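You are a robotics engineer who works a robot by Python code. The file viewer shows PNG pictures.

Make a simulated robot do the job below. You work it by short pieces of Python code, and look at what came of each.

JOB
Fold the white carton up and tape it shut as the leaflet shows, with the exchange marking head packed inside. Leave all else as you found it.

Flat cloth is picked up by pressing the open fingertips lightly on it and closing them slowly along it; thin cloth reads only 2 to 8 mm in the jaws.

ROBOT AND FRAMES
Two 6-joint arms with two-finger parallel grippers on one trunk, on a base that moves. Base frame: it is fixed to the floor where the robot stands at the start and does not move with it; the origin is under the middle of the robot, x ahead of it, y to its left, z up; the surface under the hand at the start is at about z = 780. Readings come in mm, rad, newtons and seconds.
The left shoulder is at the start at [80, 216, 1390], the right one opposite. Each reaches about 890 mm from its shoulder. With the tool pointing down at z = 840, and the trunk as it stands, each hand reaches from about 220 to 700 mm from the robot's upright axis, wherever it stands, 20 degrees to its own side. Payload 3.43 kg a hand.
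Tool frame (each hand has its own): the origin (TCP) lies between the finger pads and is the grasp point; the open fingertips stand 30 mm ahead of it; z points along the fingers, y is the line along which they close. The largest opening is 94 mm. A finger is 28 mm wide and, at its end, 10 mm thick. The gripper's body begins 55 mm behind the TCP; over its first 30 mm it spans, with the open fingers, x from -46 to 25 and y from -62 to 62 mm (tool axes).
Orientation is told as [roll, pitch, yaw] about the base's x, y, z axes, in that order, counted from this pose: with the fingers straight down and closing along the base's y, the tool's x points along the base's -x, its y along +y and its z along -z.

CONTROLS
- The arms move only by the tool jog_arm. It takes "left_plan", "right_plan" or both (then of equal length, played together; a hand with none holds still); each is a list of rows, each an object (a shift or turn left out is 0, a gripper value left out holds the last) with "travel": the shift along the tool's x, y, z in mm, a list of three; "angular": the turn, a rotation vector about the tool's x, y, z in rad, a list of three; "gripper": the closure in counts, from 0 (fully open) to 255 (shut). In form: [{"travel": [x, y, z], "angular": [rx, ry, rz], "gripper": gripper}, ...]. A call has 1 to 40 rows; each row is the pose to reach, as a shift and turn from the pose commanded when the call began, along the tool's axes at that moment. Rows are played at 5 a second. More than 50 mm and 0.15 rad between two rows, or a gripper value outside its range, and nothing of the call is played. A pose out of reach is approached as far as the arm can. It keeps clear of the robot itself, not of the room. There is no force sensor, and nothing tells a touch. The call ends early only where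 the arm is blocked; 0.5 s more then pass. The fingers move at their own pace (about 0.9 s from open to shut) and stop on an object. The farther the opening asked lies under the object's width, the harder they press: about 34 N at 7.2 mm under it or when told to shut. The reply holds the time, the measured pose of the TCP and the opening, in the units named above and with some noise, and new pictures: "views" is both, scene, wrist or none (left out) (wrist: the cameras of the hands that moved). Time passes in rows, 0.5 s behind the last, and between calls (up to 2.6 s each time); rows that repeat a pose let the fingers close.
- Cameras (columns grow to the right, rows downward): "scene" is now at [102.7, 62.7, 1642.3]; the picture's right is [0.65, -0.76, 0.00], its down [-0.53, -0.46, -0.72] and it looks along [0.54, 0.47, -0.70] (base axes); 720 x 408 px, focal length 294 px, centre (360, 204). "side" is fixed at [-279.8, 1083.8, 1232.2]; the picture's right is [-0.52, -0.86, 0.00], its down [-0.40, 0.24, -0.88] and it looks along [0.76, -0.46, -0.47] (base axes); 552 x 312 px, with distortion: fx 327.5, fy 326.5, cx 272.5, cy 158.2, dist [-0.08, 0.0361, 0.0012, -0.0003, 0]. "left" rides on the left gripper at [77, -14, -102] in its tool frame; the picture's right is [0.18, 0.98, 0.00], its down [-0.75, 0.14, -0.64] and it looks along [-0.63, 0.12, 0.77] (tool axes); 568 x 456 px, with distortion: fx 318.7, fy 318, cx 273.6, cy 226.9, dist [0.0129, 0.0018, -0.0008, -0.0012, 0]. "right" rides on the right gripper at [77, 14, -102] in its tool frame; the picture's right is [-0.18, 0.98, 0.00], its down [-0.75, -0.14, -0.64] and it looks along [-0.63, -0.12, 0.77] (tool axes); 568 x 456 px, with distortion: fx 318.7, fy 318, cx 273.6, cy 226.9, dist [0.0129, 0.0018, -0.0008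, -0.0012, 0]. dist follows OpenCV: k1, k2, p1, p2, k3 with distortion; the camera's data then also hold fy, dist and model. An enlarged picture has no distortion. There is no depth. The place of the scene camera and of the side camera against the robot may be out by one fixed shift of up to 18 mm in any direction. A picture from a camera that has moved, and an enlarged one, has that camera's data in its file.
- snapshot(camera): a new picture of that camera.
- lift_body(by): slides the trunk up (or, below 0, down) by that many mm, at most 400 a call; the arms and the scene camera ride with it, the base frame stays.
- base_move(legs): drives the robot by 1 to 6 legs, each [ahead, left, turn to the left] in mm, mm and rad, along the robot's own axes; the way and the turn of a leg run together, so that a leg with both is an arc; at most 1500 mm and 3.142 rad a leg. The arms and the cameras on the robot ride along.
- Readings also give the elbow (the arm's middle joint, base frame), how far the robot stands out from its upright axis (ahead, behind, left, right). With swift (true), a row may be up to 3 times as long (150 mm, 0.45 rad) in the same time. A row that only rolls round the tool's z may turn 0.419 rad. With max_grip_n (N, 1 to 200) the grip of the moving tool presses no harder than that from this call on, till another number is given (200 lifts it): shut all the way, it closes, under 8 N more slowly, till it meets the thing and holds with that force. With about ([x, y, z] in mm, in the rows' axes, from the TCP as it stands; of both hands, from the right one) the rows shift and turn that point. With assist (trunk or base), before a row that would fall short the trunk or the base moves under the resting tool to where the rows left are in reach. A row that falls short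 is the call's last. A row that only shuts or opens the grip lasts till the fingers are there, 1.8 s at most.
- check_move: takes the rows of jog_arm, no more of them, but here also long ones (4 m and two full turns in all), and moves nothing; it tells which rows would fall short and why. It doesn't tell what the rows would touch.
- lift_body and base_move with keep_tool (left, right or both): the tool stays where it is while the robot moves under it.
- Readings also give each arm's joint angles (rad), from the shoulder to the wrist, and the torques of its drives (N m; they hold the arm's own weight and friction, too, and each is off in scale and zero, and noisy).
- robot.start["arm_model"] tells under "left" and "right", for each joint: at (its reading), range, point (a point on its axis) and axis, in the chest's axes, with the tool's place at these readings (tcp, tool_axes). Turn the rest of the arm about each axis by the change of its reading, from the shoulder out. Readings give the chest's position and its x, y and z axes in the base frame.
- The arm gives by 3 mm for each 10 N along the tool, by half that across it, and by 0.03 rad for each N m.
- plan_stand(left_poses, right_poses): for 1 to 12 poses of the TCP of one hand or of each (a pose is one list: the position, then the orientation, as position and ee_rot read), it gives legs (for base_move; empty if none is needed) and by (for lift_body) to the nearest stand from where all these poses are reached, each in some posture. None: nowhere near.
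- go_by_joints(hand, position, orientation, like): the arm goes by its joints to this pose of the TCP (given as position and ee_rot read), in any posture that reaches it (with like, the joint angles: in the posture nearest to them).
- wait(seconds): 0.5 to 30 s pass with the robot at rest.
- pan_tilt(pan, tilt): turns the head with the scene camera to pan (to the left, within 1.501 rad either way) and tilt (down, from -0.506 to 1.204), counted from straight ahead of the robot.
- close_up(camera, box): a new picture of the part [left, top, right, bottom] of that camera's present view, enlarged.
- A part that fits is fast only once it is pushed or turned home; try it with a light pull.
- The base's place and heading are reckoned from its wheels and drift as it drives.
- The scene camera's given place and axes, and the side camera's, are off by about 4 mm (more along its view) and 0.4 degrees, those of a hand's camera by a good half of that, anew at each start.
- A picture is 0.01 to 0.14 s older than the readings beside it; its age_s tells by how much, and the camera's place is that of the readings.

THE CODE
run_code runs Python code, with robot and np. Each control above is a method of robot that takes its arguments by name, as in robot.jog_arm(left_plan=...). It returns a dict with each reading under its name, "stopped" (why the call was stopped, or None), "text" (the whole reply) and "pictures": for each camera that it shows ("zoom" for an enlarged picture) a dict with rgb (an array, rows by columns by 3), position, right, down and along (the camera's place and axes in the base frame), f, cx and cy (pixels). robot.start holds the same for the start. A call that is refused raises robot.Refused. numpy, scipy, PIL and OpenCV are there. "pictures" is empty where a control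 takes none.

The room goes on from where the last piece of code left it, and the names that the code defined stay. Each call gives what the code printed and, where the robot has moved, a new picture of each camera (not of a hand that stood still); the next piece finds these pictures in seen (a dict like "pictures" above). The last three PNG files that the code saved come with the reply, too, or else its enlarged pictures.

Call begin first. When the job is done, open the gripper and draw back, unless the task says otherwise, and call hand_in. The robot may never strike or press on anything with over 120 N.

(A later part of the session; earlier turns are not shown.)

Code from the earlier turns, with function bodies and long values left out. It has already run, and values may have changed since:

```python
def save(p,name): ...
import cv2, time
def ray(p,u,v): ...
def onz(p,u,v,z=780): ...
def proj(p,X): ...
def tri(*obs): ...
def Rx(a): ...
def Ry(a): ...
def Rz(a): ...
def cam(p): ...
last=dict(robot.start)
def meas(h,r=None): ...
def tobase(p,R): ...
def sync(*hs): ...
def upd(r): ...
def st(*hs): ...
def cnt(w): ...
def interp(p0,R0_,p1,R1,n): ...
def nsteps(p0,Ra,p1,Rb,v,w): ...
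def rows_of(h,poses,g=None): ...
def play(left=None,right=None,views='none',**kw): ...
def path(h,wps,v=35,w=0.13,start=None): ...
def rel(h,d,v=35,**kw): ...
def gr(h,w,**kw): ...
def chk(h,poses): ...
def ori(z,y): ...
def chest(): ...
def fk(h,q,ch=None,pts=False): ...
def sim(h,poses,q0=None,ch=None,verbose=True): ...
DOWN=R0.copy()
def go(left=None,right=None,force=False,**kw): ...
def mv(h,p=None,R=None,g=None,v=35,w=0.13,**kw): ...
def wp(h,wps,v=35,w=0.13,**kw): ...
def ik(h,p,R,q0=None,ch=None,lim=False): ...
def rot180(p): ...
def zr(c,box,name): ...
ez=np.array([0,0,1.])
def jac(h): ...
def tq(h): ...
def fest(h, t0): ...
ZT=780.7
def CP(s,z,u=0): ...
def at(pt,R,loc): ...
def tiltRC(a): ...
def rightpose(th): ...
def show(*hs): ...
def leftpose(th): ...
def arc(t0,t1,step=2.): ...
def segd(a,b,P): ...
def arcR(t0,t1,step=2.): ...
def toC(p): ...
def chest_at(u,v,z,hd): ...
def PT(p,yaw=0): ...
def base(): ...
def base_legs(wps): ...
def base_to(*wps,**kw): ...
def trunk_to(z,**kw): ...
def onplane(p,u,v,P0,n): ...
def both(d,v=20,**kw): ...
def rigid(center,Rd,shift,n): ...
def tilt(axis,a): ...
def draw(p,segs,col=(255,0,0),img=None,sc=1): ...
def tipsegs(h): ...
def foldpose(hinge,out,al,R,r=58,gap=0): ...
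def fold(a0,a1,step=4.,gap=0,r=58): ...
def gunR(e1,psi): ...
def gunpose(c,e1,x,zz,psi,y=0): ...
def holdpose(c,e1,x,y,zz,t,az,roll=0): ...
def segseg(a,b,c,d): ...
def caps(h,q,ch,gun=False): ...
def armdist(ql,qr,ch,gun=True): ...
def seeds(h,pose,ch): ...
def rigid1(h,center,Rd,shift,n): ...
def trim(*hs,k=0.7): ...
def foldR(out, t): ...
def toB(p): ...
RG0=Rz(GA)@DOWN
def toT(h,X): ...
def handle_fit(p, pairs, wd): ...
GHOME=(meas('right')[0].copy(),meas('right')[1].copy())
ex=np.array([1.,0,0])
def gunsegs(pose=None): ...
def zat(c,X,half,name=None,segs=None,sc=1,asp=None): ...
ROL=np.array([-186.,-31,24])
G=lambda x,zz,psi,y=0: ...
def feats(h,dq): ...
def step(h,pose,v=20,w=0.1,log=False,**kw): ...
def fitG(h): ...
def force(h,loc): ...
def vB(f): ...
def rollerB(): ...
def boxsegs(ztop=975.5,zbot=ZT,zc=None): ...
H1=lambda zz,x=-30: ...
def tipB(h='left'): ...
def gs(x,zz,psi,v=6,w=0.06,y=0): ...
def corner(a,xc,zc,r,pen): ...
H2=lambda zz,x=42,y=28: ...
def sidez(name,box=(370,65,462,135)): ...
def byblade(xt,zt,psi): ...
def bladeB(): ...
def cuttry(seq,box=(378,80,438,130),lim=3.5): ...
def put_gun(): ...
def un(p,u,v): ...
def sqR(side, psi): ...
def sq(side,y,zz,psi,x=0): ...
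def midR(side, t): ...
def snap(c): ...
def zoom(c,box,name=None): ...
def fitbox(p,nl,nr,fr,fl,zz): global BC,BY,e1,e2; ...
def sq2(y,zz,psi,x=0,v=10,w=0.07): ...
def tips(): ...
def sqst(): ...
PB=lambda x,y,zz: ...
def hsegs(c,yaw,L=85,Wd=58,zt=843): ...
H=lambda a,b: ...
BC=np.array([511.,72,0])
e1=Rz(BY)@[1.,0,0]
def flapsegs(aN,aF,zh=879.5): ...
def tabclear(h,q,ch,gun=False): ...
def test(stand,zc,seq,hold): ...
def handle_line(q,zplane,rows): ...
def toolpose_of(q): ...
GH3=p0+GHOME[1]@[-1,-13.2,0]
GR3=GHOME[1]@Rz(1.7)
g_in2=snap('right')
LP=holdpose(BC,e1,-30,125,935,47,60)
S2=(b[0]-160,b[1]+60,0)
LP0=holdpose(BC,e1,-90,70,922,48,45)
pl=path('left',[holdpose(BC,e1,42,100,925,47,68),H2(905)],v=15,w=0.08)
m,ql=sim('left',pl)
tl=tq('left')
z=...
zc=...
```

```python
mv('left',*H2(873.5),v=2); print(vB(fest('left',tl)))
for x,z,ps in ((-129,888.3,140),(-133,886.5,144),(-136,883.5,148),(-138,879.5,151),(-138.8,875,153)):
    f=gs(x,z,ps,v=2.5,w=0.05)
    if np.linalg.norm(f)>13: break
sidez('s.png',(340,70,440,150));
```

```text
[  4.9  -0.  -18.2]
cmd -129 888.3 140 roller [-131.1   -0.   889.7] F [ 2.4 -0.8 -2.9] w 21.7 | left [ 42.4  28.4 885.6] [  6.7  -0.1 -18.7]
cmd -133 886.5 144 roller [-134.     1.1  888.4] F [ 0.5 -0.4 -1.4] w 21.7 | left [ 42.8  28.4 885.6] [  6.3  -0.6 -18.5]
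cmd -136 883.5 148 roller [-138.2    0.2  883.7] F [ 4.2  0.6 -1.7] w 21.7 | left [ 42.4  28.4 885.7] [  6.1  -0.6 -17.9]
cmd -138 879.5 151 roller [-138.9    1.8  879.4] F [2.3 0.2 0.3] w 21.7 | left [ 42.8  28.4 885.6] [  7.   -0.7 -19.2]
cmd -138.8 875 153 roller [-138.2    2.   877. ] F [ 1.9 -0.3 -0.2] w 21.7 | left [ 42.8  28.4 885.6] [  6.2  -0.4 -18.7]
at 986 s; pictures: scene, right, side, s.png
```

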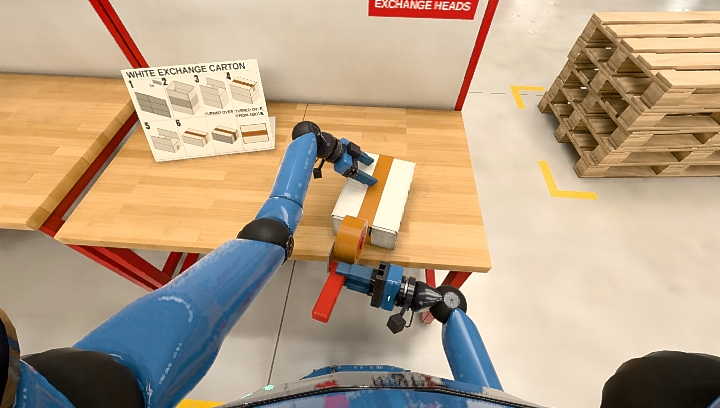

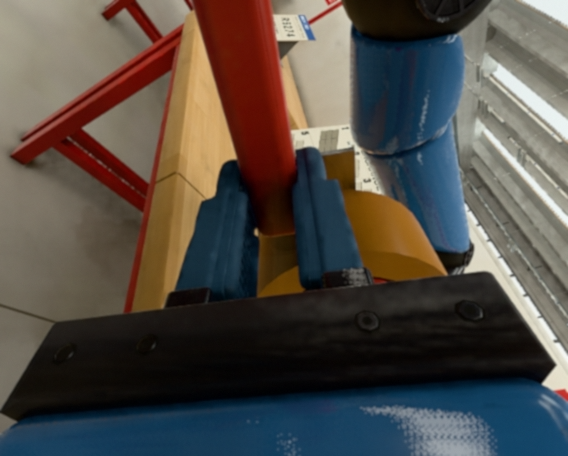

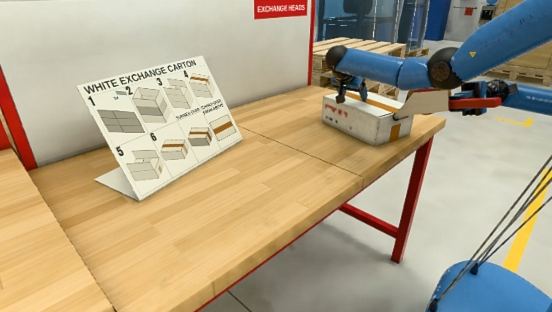

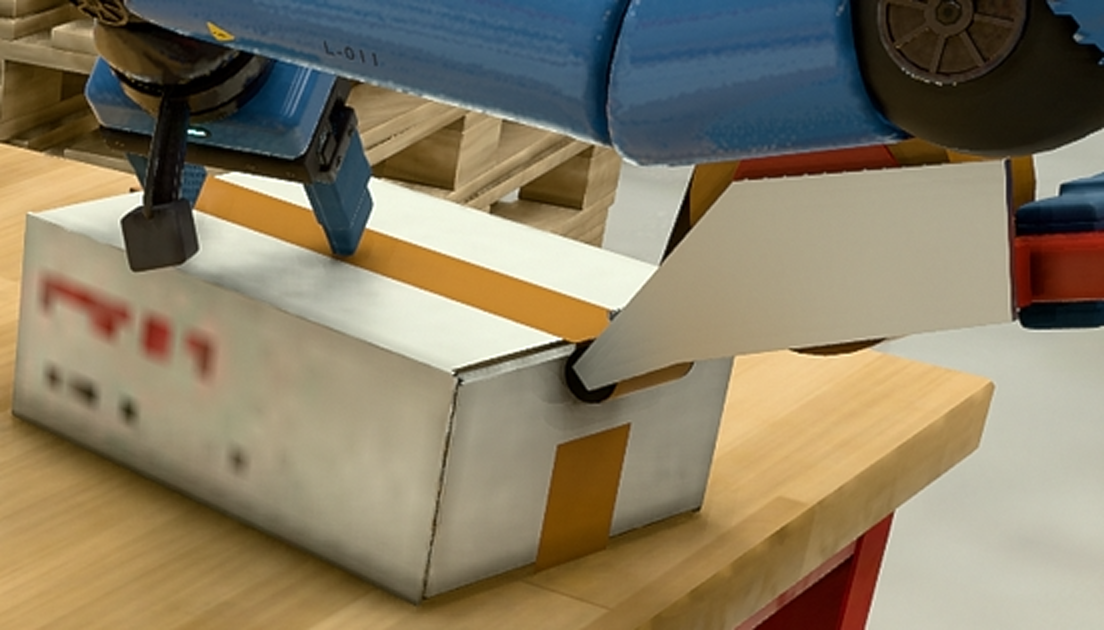

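```python
xc=-137.5
for i in range(7):
    f=gs(round(xc,1),875,153,v=2)
    if f[0]>5.7: break
    xc+=1.0
for z,ps in ((870,154),(864,155),(858,155),(852,155),(846,155),(840,155),(834,155),(828,155)):
    f=gs(round(xc,1),z,ps,v=3)
    xc+=np.clip((6.3-f[0])*0.35,-1.0,1.0)
sidez('s.png',(340,70,440,150));
```

```text
cmd -137.5 875 153 roller [-137.6    2.4  875.6] F [ 3.5  0.4 -0.3] w 21.7 | left [ 42.8  28.4 885.6] [  6.6  -0.4 -18.7]
cmd -136.5 875 153 roller [-137.7    2.3  874.1] F [ 5.1 -0.  -0.6] w 21.7 | left [ 42.6  28.4 885.6] [  6.   -0.5 -18.1]
cmd -135.5 875 153 roller [-138.3    1.6  873.4] F [ 7.4  1.4 -0.9] w 21.7 | left [ 42.4  28.1 884.6] [  5.7  -0.4 -17.9]
cmd -135.5 870 154 roller [-137.5    0.7  866.9] F [ 5.3 -1.   0.5] w 21.7 | left [ 42.5  28.1 884.6] [  4.7  -0.3 -17.1]
cmd -135.1 864 155 roller [-138.8    1.4  863. ] F [ 5.7 -1.6 -0.2] w 21.7 | left [ 42.4  28.1 884.6] [  5.    0.1 -17.2]
cmd -134.9 858 155 roller [-138.3    1.2  856.6] F [ 7.7 -1.  -0.6] w 21.7 | left [ 42.3  28.1 884.6] [  5.7  -0.5 -17.7]
cmd -135.4 852 155 roller [-138.1    3.4  850.1] F [ 5.6 -2.   0.5] w 21.7 | left [ 42.5  28.1 884.6] [  4.9  -0.3 -17.2]
cmd -135.2 846 155 roller [-137.5    2.4  842.6] F [ 8.4 -0.7 -0.8] w 21.7 | left [ 42.4  28.1 884.6] [  5.1  -0.2 -17. ]
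cmd -135.9 840 155 roller [-138.7    1.7  839.6] F [ 6.4 -0.5 -0.9] w 21.7 | left [ 42.4  28.1 884.6] [  6.1  -0.5 -17.9]
cmd -135.9 834 155 roller [-138.8    0.8  833. ] F [ 6.  -0.3 -0.6] w 21.7 | left [ 42.4  28.1 884.6] [  6.1  -0.3 -17.9]
cmd -135.8 828 155 roller [-137.7    1.2  827.2] F [ 6.9  0.1 -0.7] w 21.7 | left [ 42.5  28.1 884.7] [  6.8  -0.3 -18.5]
at 994 s; pictures: scene, right, side, s.png
```

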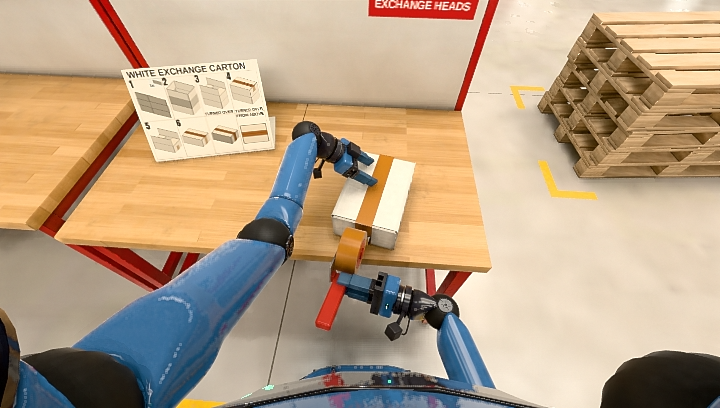

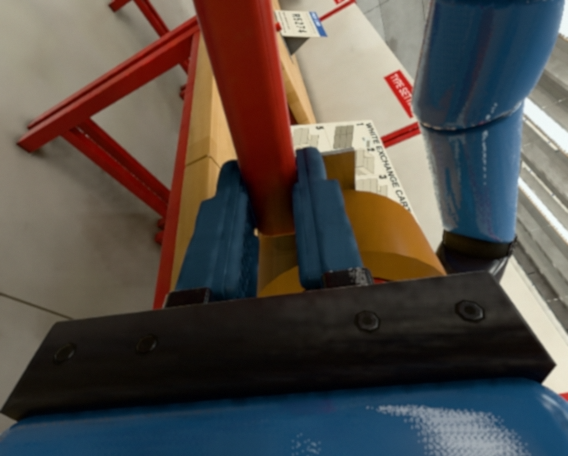

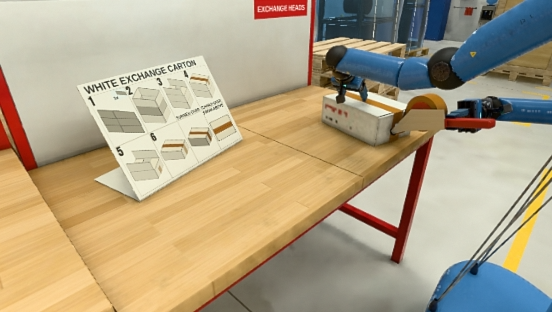

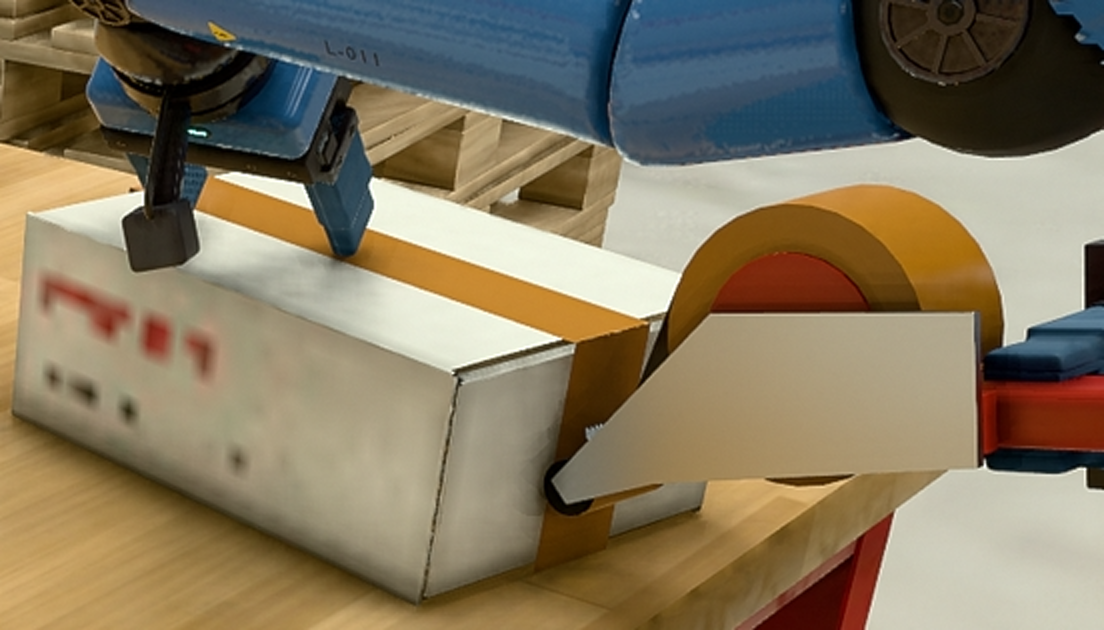

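```python
gs(-143,828,155,v=2); gs(-165,830,152,v=5)
sidez('s.png',(340,70,440,150))
pr=path('right',[G(-205,845,130),G(-245,870,105),G(-258,915,90)],v=8,w=0.06); m,qr=sim('right',pr); print([round(armdist(last['left_joint angles'],q,chest())) for q in qr[::3]])
print(chk('right',pr[:40])[:500])
```

```text
cmd -143 828 155 roller [-141.6    1.   828.2] F [-1.7 -1.8  1.1] w 21.7 | left [ 42.6  28.  885.4] [  6.6  -0.6 -19. ]
cmd -165 830 152 roller [-164.     0.7  831.8] F [-1.3 -1.8  1. ] w 21.7 | left [ 42.6  28.  885.4] [  5.1  -0.2 -18.3]
right sim: n 26 margin 0.19 at (25, 3) err 0.000 jump 0.08 elbow zmin 959 q_end [-0.15, -0.22, 0.0, 2.37, 1.32, -1.21, 2.04]
[100, 91, 78, 61, 52, 54, 56, 54, 50]
every row is in reach
at 997 s; pictures: scene, right, side, s.png
```

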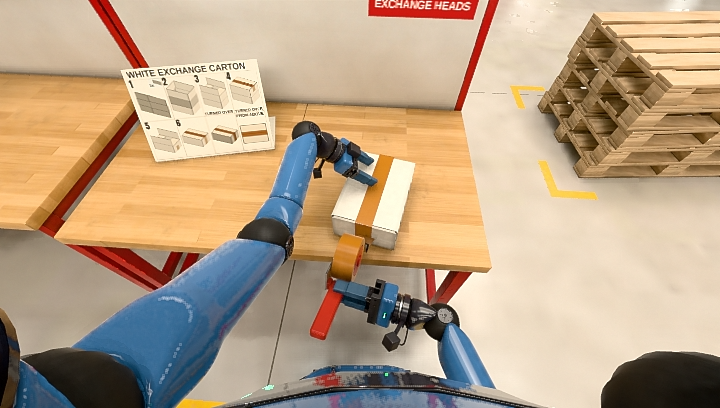

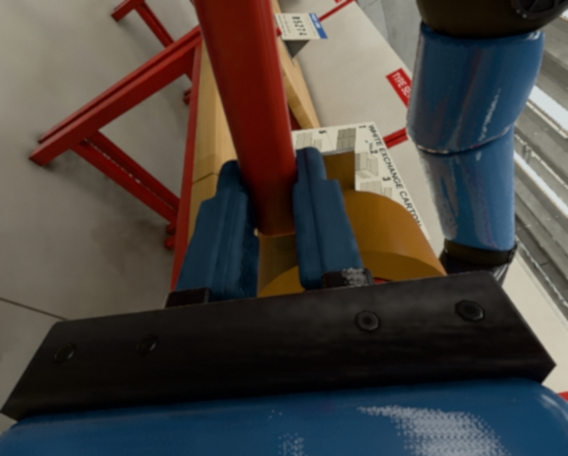

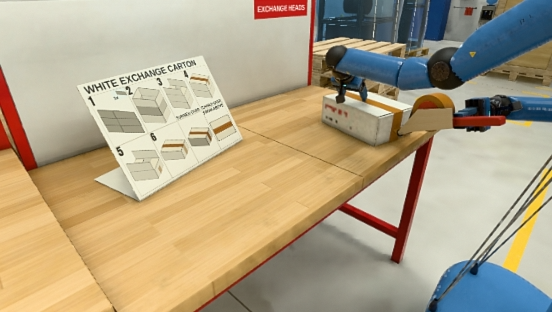

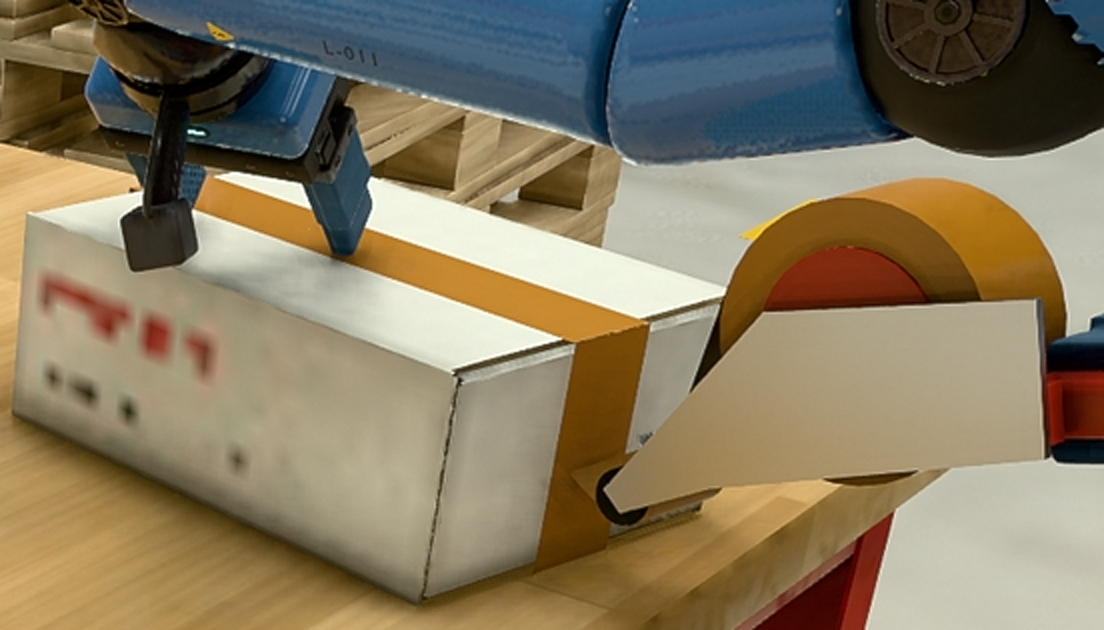

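```python
step('right',G(-205,845,130),v=8,w=0.06); print(vB(force('right',ROL)),rollerB())
step('right',G(-245,870,105),v=8,w=0.06); print(vB(force('right',ROL)),rollerB())
step('right',G(-258,915,90),v=8,w=0.06); print(vB(force('right',ROL)),rollerB())
sidez('s.png',(330,60,470,160)); zq=zat('scene',PB(-100,0,885),100,'b.png',sc=1.5);
```

```text
[ 0.7  0.8 -0.6] [-201.5    1.8  847.3]
[ 0.3  1.1 -0.3] [-245.5    0.2  870.7]
[ 0.1  1.7 -0.9] [-255.9    0.4  915. ]
at 1003 s; pictures: scene, right, side, s.png, b.png
```

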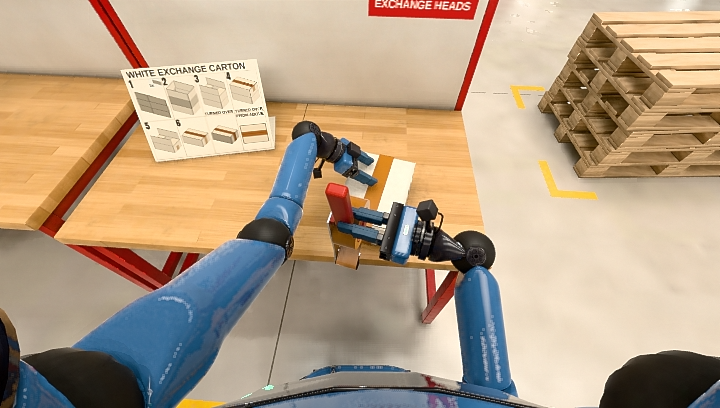

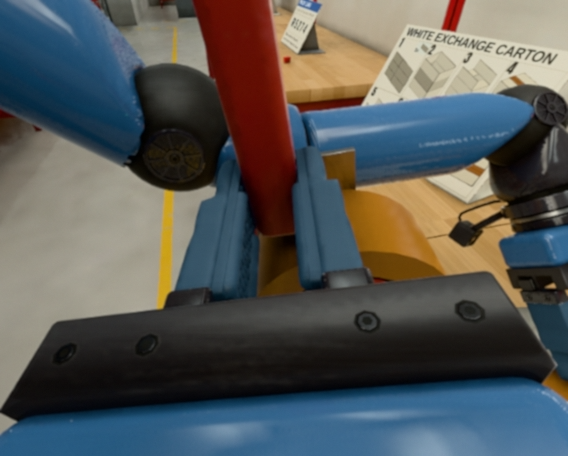

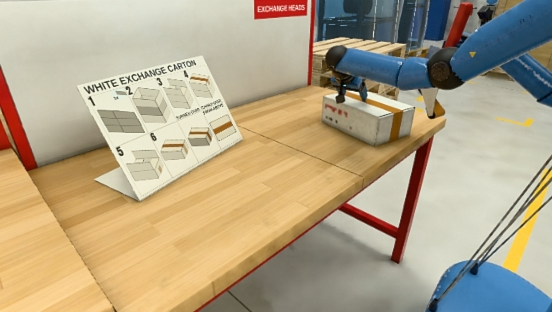

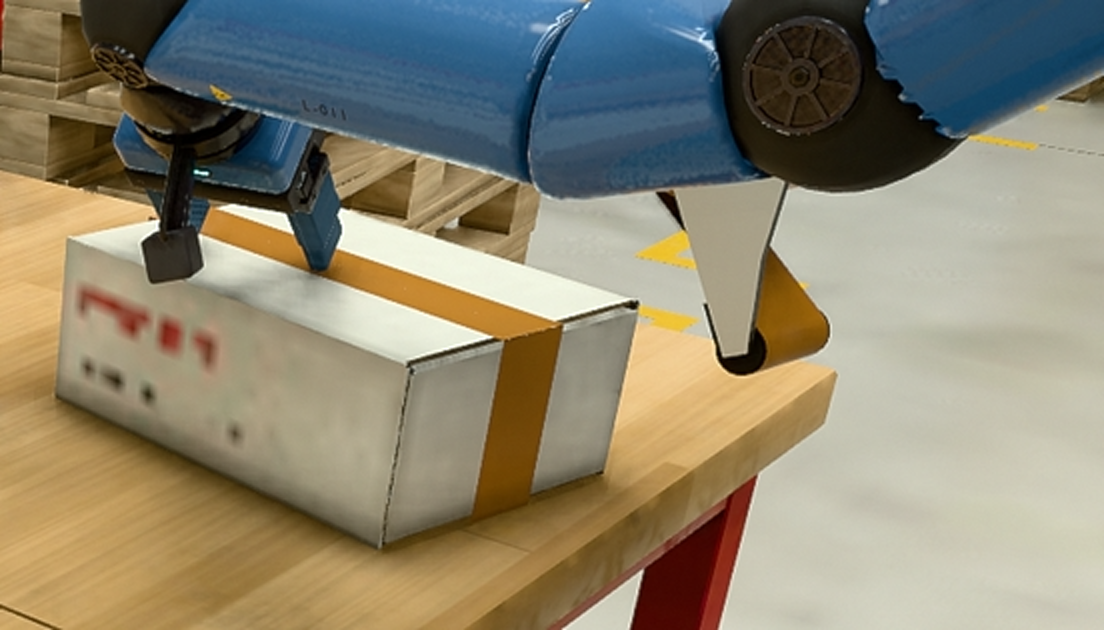

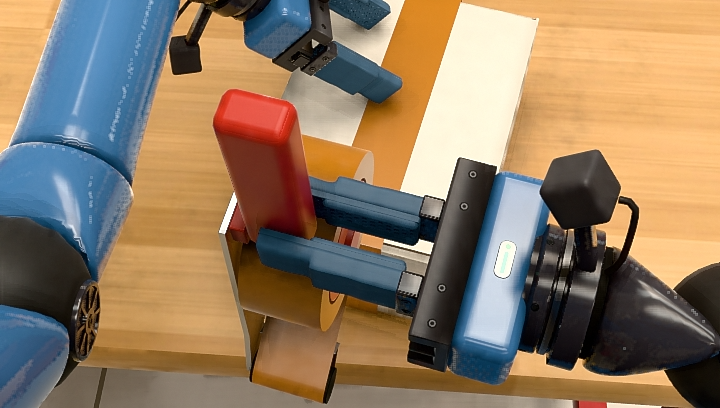

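```python
mv('left',*H2(886),v=3); mv('left',*H2(910),v=6)
mv('left',*holdpose(BC,e1,20,110,945,47,64),v=15,w=0.08)
trunk_to(1450); b,_=base()
pl=path('left',[(b+[446,247,1097],PT(40))],v=20,w=0.09); m,ql=sim('left',pl); print([round(armdist(q,last['right_joint angles'],chest())) for q in ql[::2]])
go(left=pl)
pr=path('right',[gunpose(b[:2]+[536,46],ex,0,1000,95)],v=15,w=0.06); m,qr=sim('right',pr); print([round(armdist(last['left_joint angles'],q,chest())) for q in qr[::2]])
zq=zat('scene',PB(0,0,885),90,'b.png',sc=1.5);
```

```text
left sim: n 16 margin 0.12 at (15, 3) err 0.000 jump 0.14 elbow zmin 1083 q_end [0.18, -0.32, 0.0, 2.45, 0.14, -1.27, -0.15]
[101, 100, 83, 73, 69, 71, 79, 91]
right sim: n 10 margin 0.25 at (0, 3) err 0.000 jump 0.08 elbow zmin 1083 q_end [-0.09, 0.28, 0.0, 1.66, 1.54, -1.49, 1.69]
[97, 102, 110, 122, 138]
at 1013 s; pictures: scene, right, left, side, b.png
```

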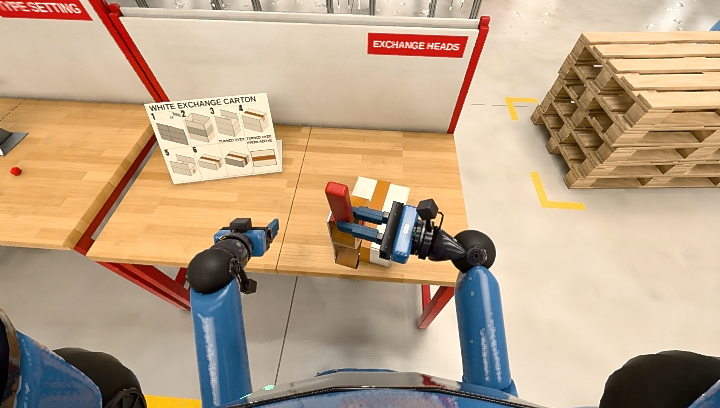

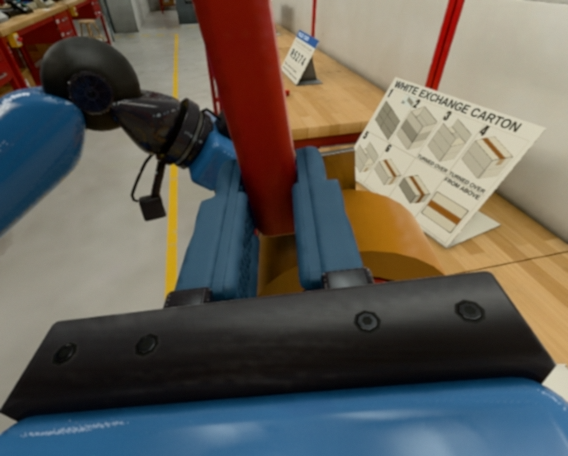

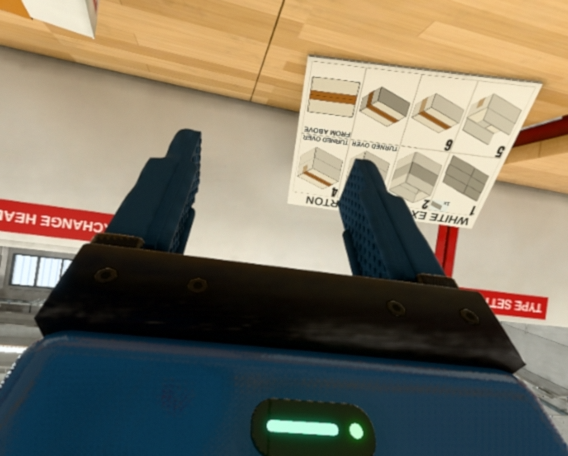

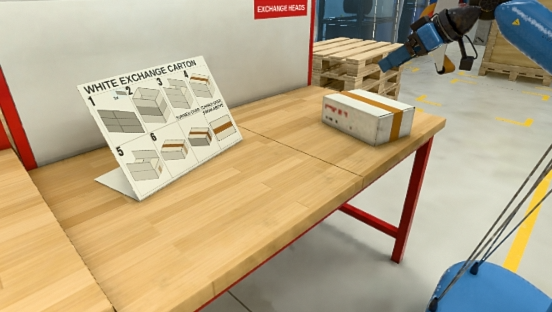

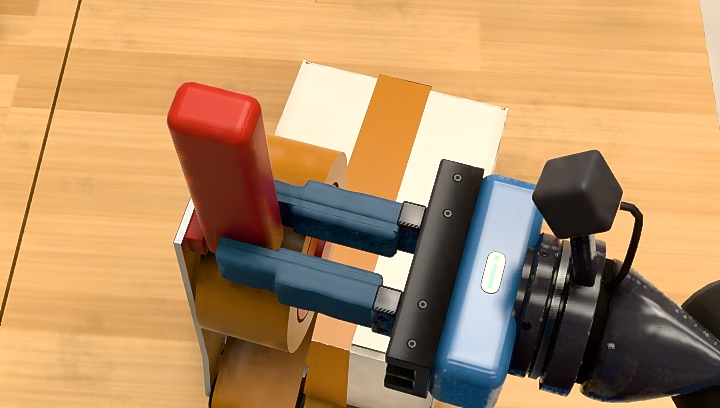

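```python
go(right=pr)
base_to((24,505,0)); trunk_to(1390); st()
zq=zat('scene',[700,450,850],160,'b.png',sc=1.5)
Wb=[((500,480,1030),gunR(ex,170)),((530,430,950),tilt([1,0,0],25)@RG0),((560,390,925),RG0),(GH3+ez*60,GR3)]
pr=path('right',Wb,v=18,w=0.07); m,qr=sim('right',pr); print(min(armdist(last['left_joint angles'],q,chest()) for q in qr))
s_=snap('scene'); print('leaflet foot corner est',proj(s_,[763,455,ZT]))
save(draw(s_,[(np.array([763,455,ZT]),np.array([654,874,ZT]))],(0,255,0),sc=2),'a.png')
```

```text
base (array([ 21.9, 501.7,   0. ]), np.float64(-0.458366236104659))
left p [ 471.6  747.3 1040.1] err [0. 0. 0.] aerr [0. 0. 0.] w 70.3 z [0.77, -0.01, -0.64] y [0.01, 1.0, -0.0] q [0.17, -0.32, 0.0, 2.45, 0.13, -1.26, -0.15]
right p [ 541.5  524.1 1131.7] err [0. 0. 0.] aerr [0. 0. 0.] w 21.7 z [0.0, 1.0, -0.0] y [0.97, -0.0, 0.25] q [-0.09, 0.27, 0.0, 1.67, 1.54, -1.5, 1.7]
right sim: n 51 margin 0.11 at (40, 5) err 0.000 jump 0.08 elbow zmin 1036 q_end [0.01, 0.52, 0.0, 1.18, 0.0, -1.7, -0.18]
147.6923034390678
leaflet foot corner est [[373.6 194.7]]
at 1020 s; pictures: scene, right, left, side, b.png, a.png
```

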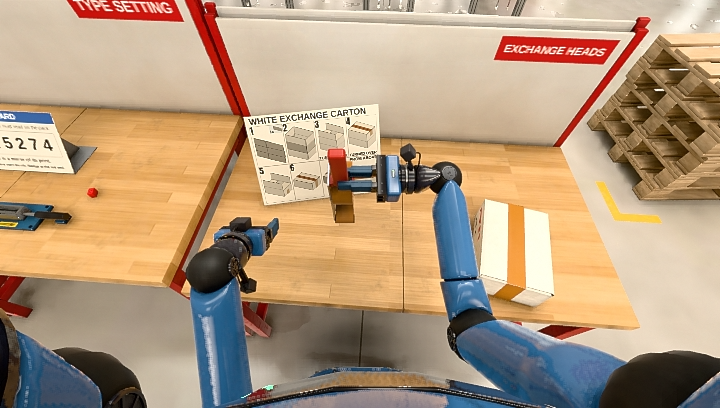

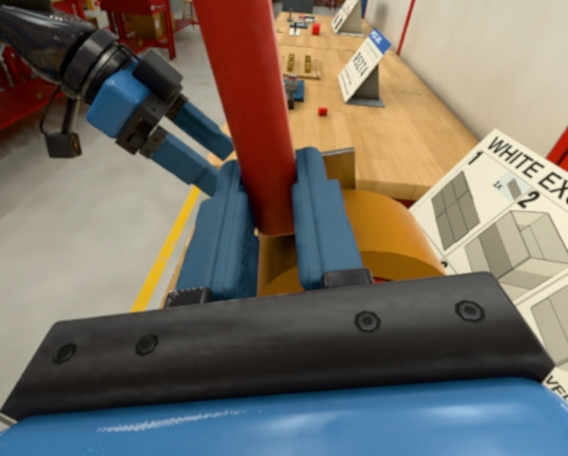

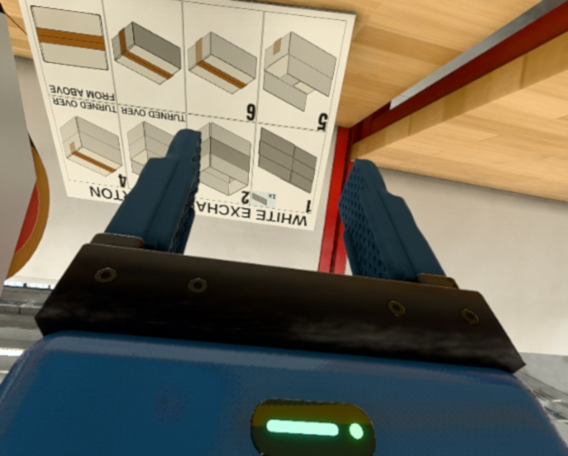

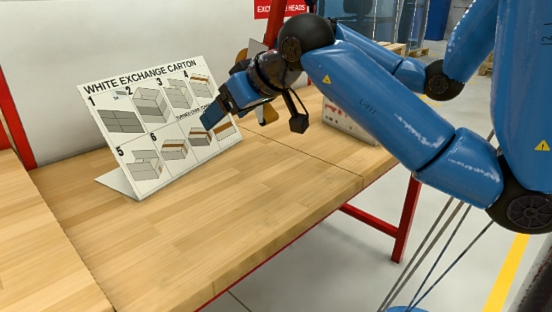

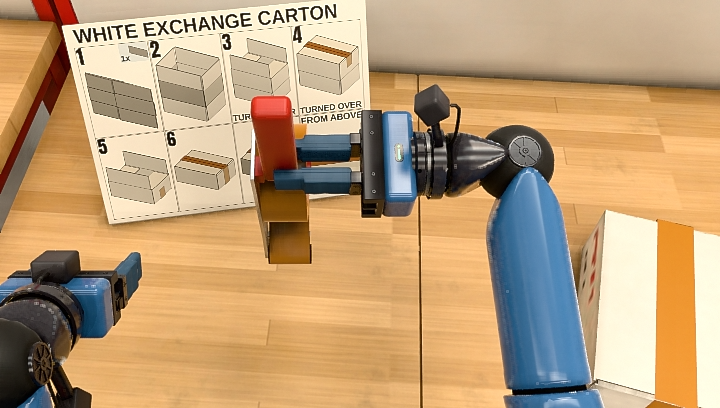

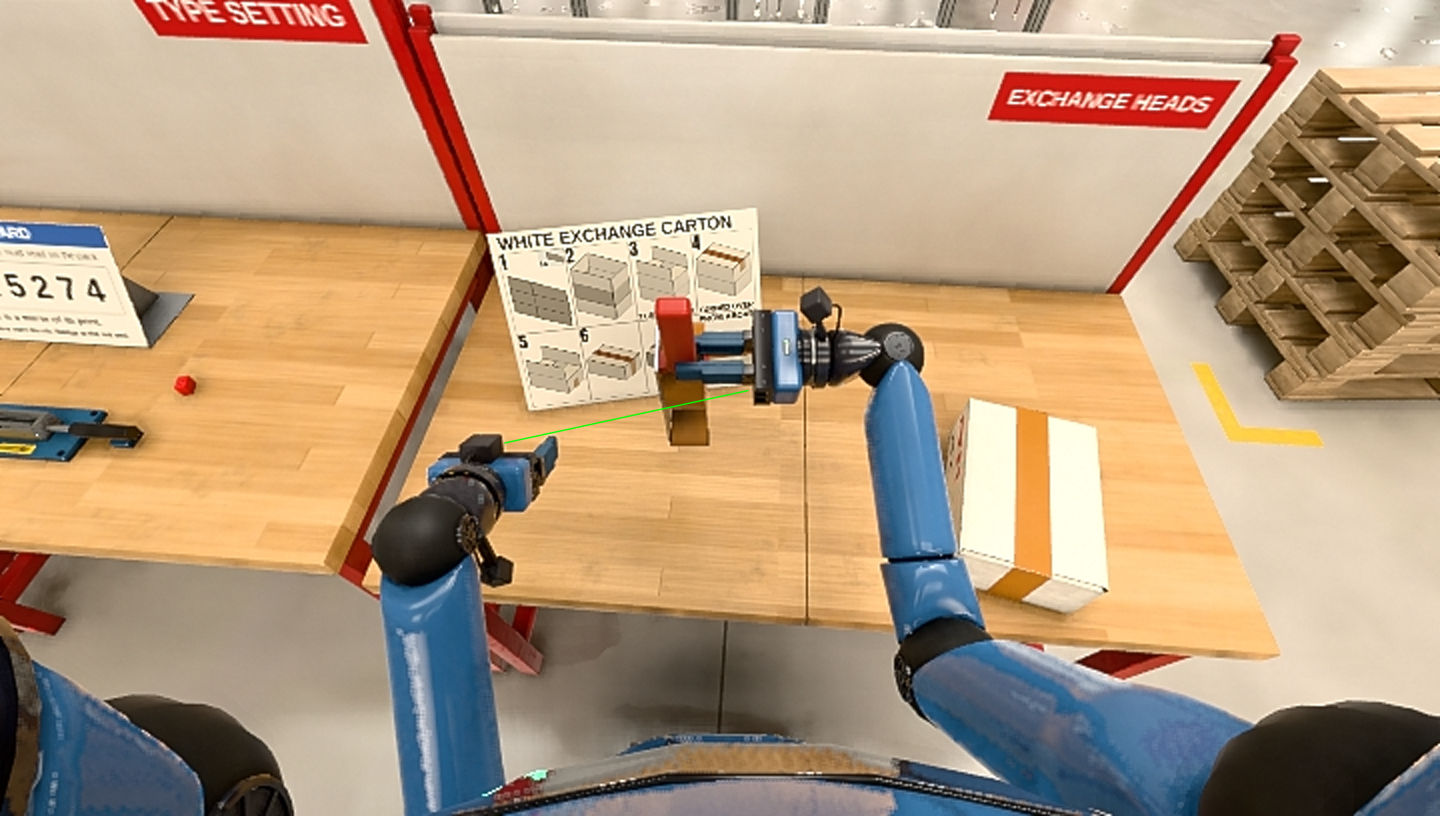

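```python
go(right=pr); st('right')
qn=snap('right'); save(np.hstack([g_in2['rgb'],qn['rgb']]),'a.png')
sd=snap('side'); s0=robot.start['pictures']['side']['rgb']
save(np.vstack([cv2.resize(s0,None,fx=2,fy=2,interpolation=cv2.INTER_CUBIC),cv2.resize(sd['rgb'],None,fx=2,fy=2,interpolation=cv2.INTER_CUBIC)]),'s.png')
```

```text
right p [632.9 276.7 891.5] err [ 1.4  0.5 -2. ] aerr [ 0.  -0.2  0.3] w 21.7 z [-0.0, 0.0, -1.0] y [-0.17, 0.99, 0.0] q [0.0, 0.52, 0.0, 1.18, 0.0, -1.7, -0.18]
at 1032 s; pictures: scene, right, side, a.png, s.png
```

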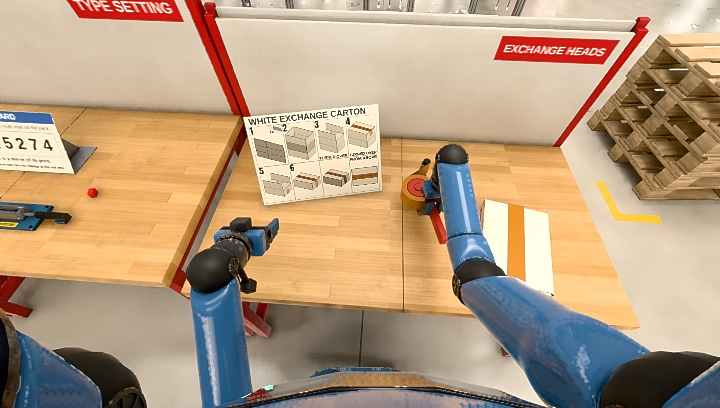

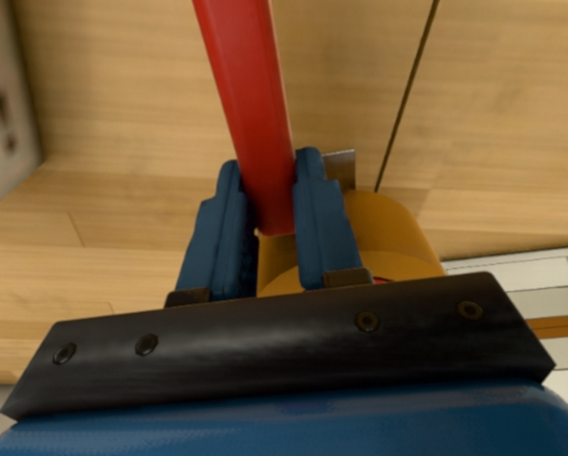

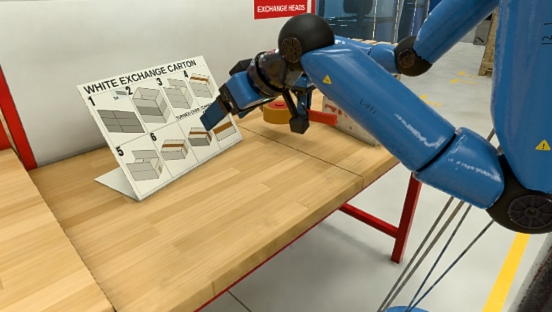

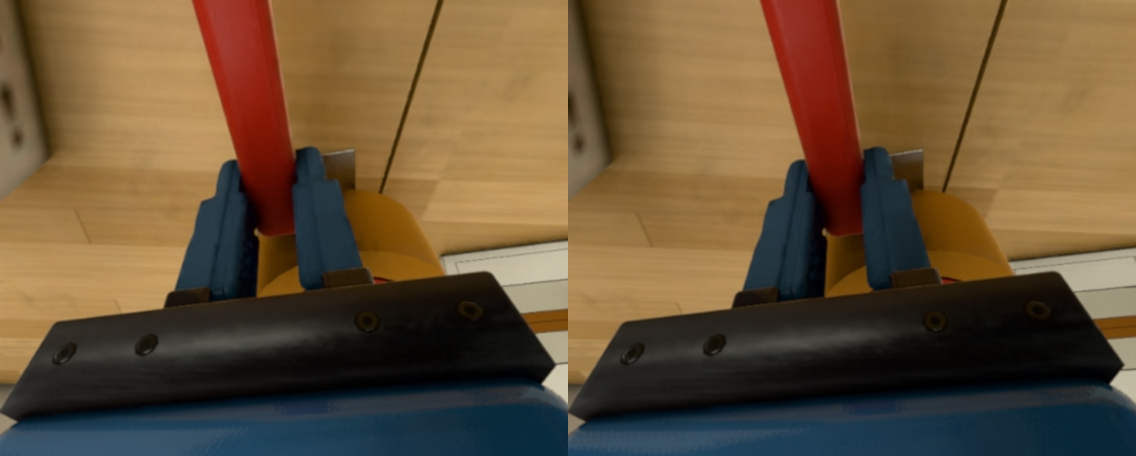

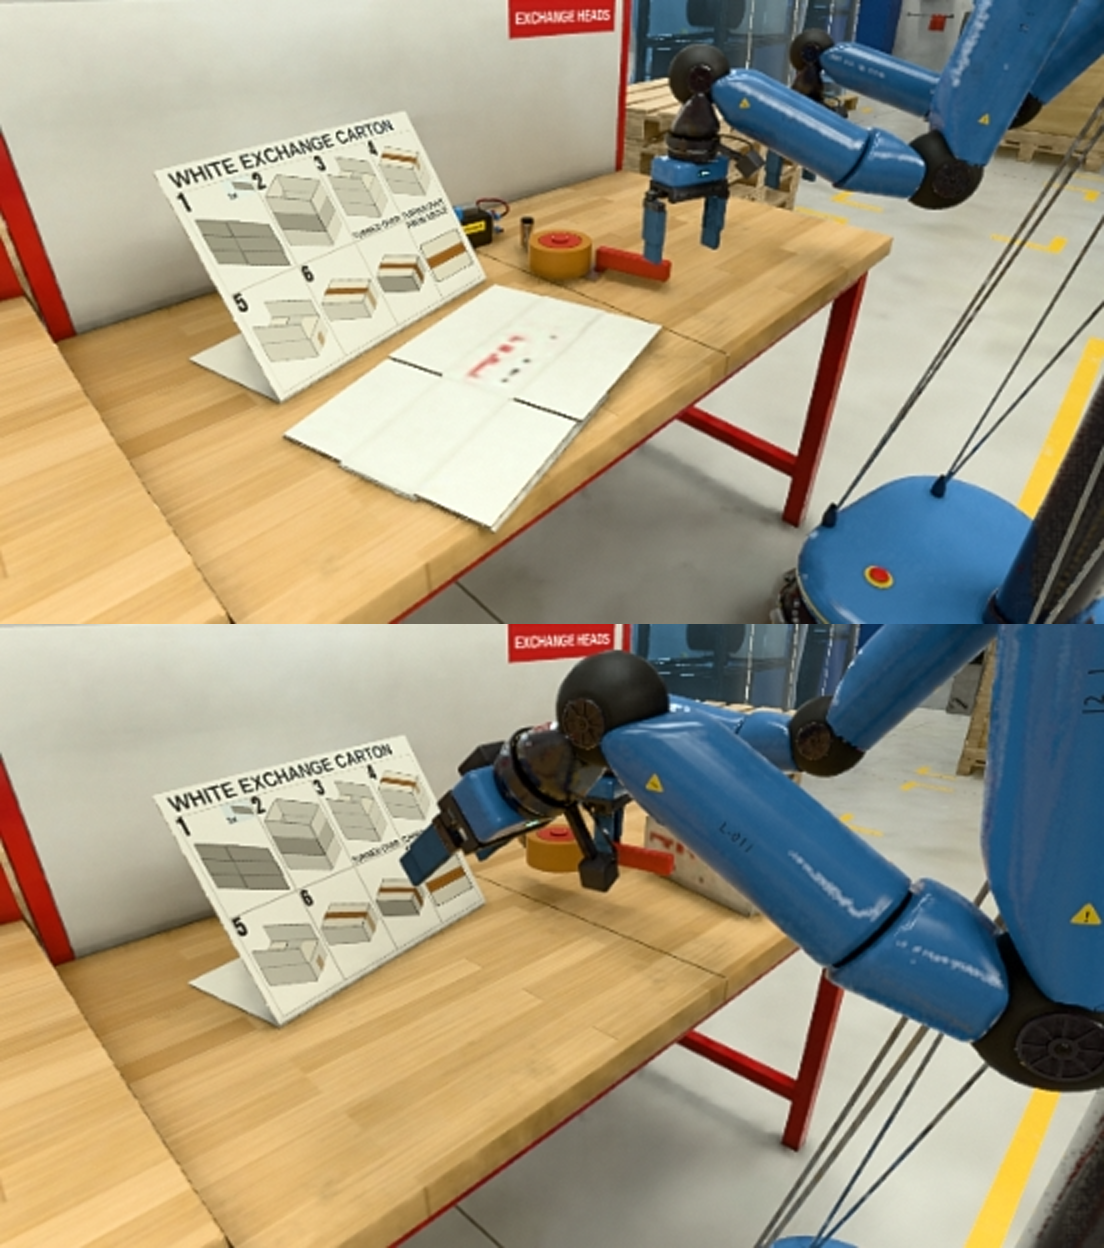

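```python
GH4=GH3+[2,-5,0]; GR4=GHOME[1]@Rz(0.8)
mv('right',GH4+ez*25,GR4,v=8); mv('right',GH4+ez*10,GR4,v=4); t0r=tq('right')
for dz in (6,4,2.5,1,0,-1):
    mv('right',GH4+ez*dz,GR4,v=2); f=fest('right',t0r); print(dz,meas('right')[0],f)
    if f[2]<-3.8: break
print(gr('right',50))
mv('right',GH4+ez*40,GR4,v=8); mv('right',GH4+ez*100,GR4,v=15); st('right')
```

```text
6 [634.7 272.4 838.5] [ 0.4  0.1 -0.3]
4 [634.5 273.2 835.7] [ 0.4  0.4 -0.1]
2.5 [634.2 273.4 835. ] [ 0.3 -0.  -0.1]
1 [634.6 272.8 834.1] [ 1.6 -0.  -3.8]
0 [634.4 272.9 834.1] [-0.5 -0.2 -4.6]
49.5
right p [634.5 272.8 933.3] err [ 1.   1.5 -0.2] aerr [0.  0.1 0.3] w 49.5 z [-0.01, 0.0, -1.0] y [-0.18, 0.98, 0.0] q [0.01, 0.54, 0.0, 1.28, 0.0, -1.82, -0.2]
at 1041 s; pictures: scene, right, side
```

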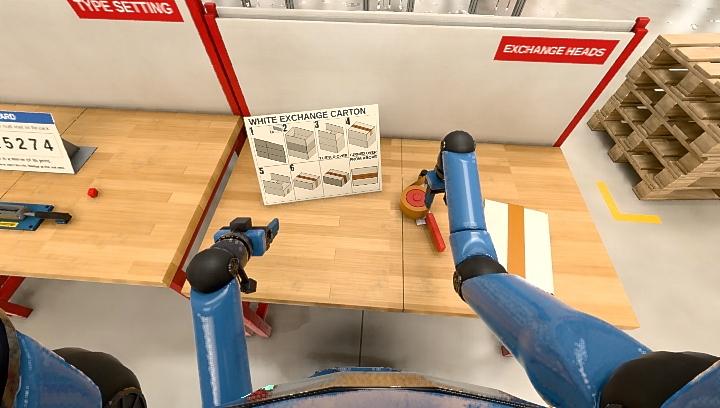

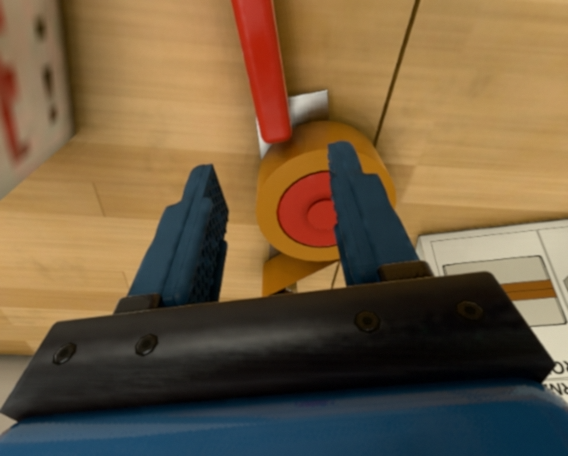

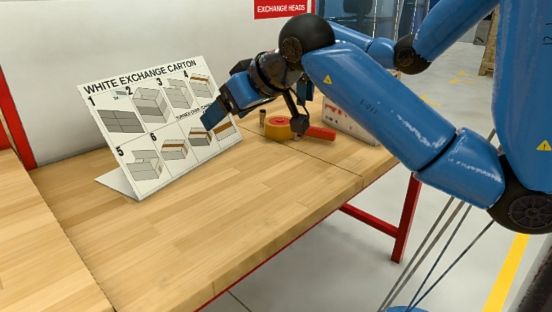

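```python
trunk_to(1440); base_to((24,280,0)); st('right')
for yaw in (163,150,-160):
    R_=Rz(yaw)@DOWN; p_=PB(200,0,975)
    pr=path('right',[(p_-e1*20,Rz(yaw/2)@DOWN),(p_,R_)],v=20,w=0.13); print(yaw); m,_=sim('right',pr)
```

```text
base (array([ 24.8, 284.4,   0. ]), np.float64(-0.2864788975654119))
right p [635.9  63.3 981.6] err [0. 0. 0.] aerr [0. 0. 0.] w 49.5 z [-0.0, 0.0, -1.0] y [-0.19, 0.98, 0.0] q [0.01, 0.54, 0.0, 1.27, 0.0, -1.82, -0.2]
163
right sim: n 21 margin 0.06 at (20, 6) err 0.000 jump 0.13 elbow zmin 1149 q_end [0.1, 0.8, 0.0, 0.78, 0.0, -1.58, -2.95]
150
right sim: n 20 margin 0.20 at (0, 5) err 0.000 jump 0.13 elbow zmin 1150 q_end [0.1, 0.8, 0.0, 0.78, 0.0, -1.58, -2.72]
-160
right sim: n 24 margin 0.20 at (0, 5) err 0.000 jump 0.13 elbow zmin 1149 q_end [0.1, 0.8, 0.0, 0.78, 0.0, -1.58, 2.69]
at 1044 s; pictures: scene, right, left, side
```

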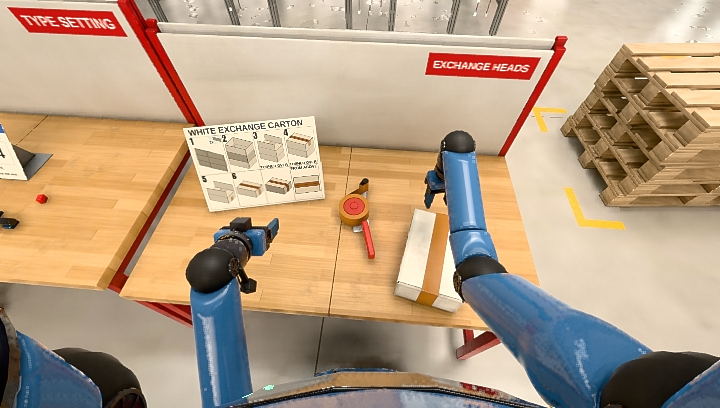

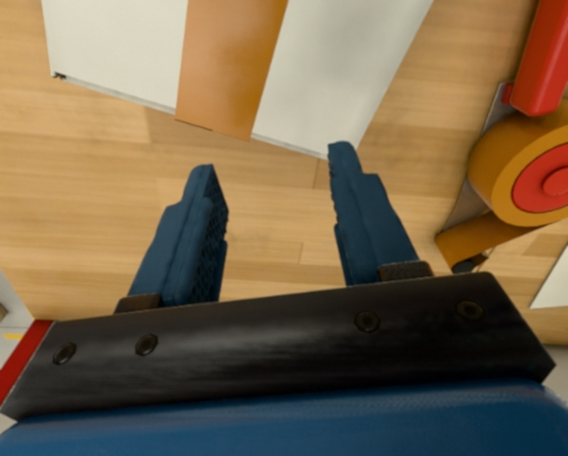

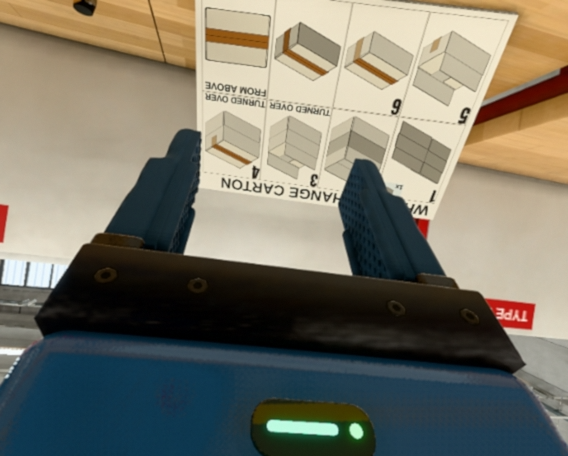

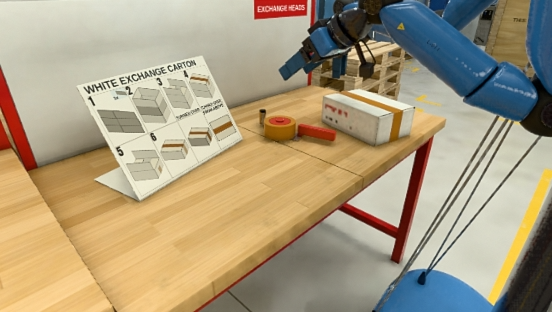

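```python
R_=Rz(150)@DOWN; p_=PB(205,0,975)
go(right=path('right',[(p_-e1*20,Rz(75)@DOWN,cnt(90)),(p_,R_)],v=20,w=0.13))
trunk_to(1385); st('right')
zq=zat('right',PB(132,0,835),190,'a.png')
```

```text
right p [708.5   4.3 920.8] err [0. 0. 0.] aerr [0. 0. 0.] w 89.8 z [0.0, -0.0, -1.0] y [-0.5, -0.87, 0.0] q [0.1, 0.83, 0.0, 0.73, 0.0, -1.56, -2.72]
at 1050 s; pictures: scene, right, left, side, a.png
```

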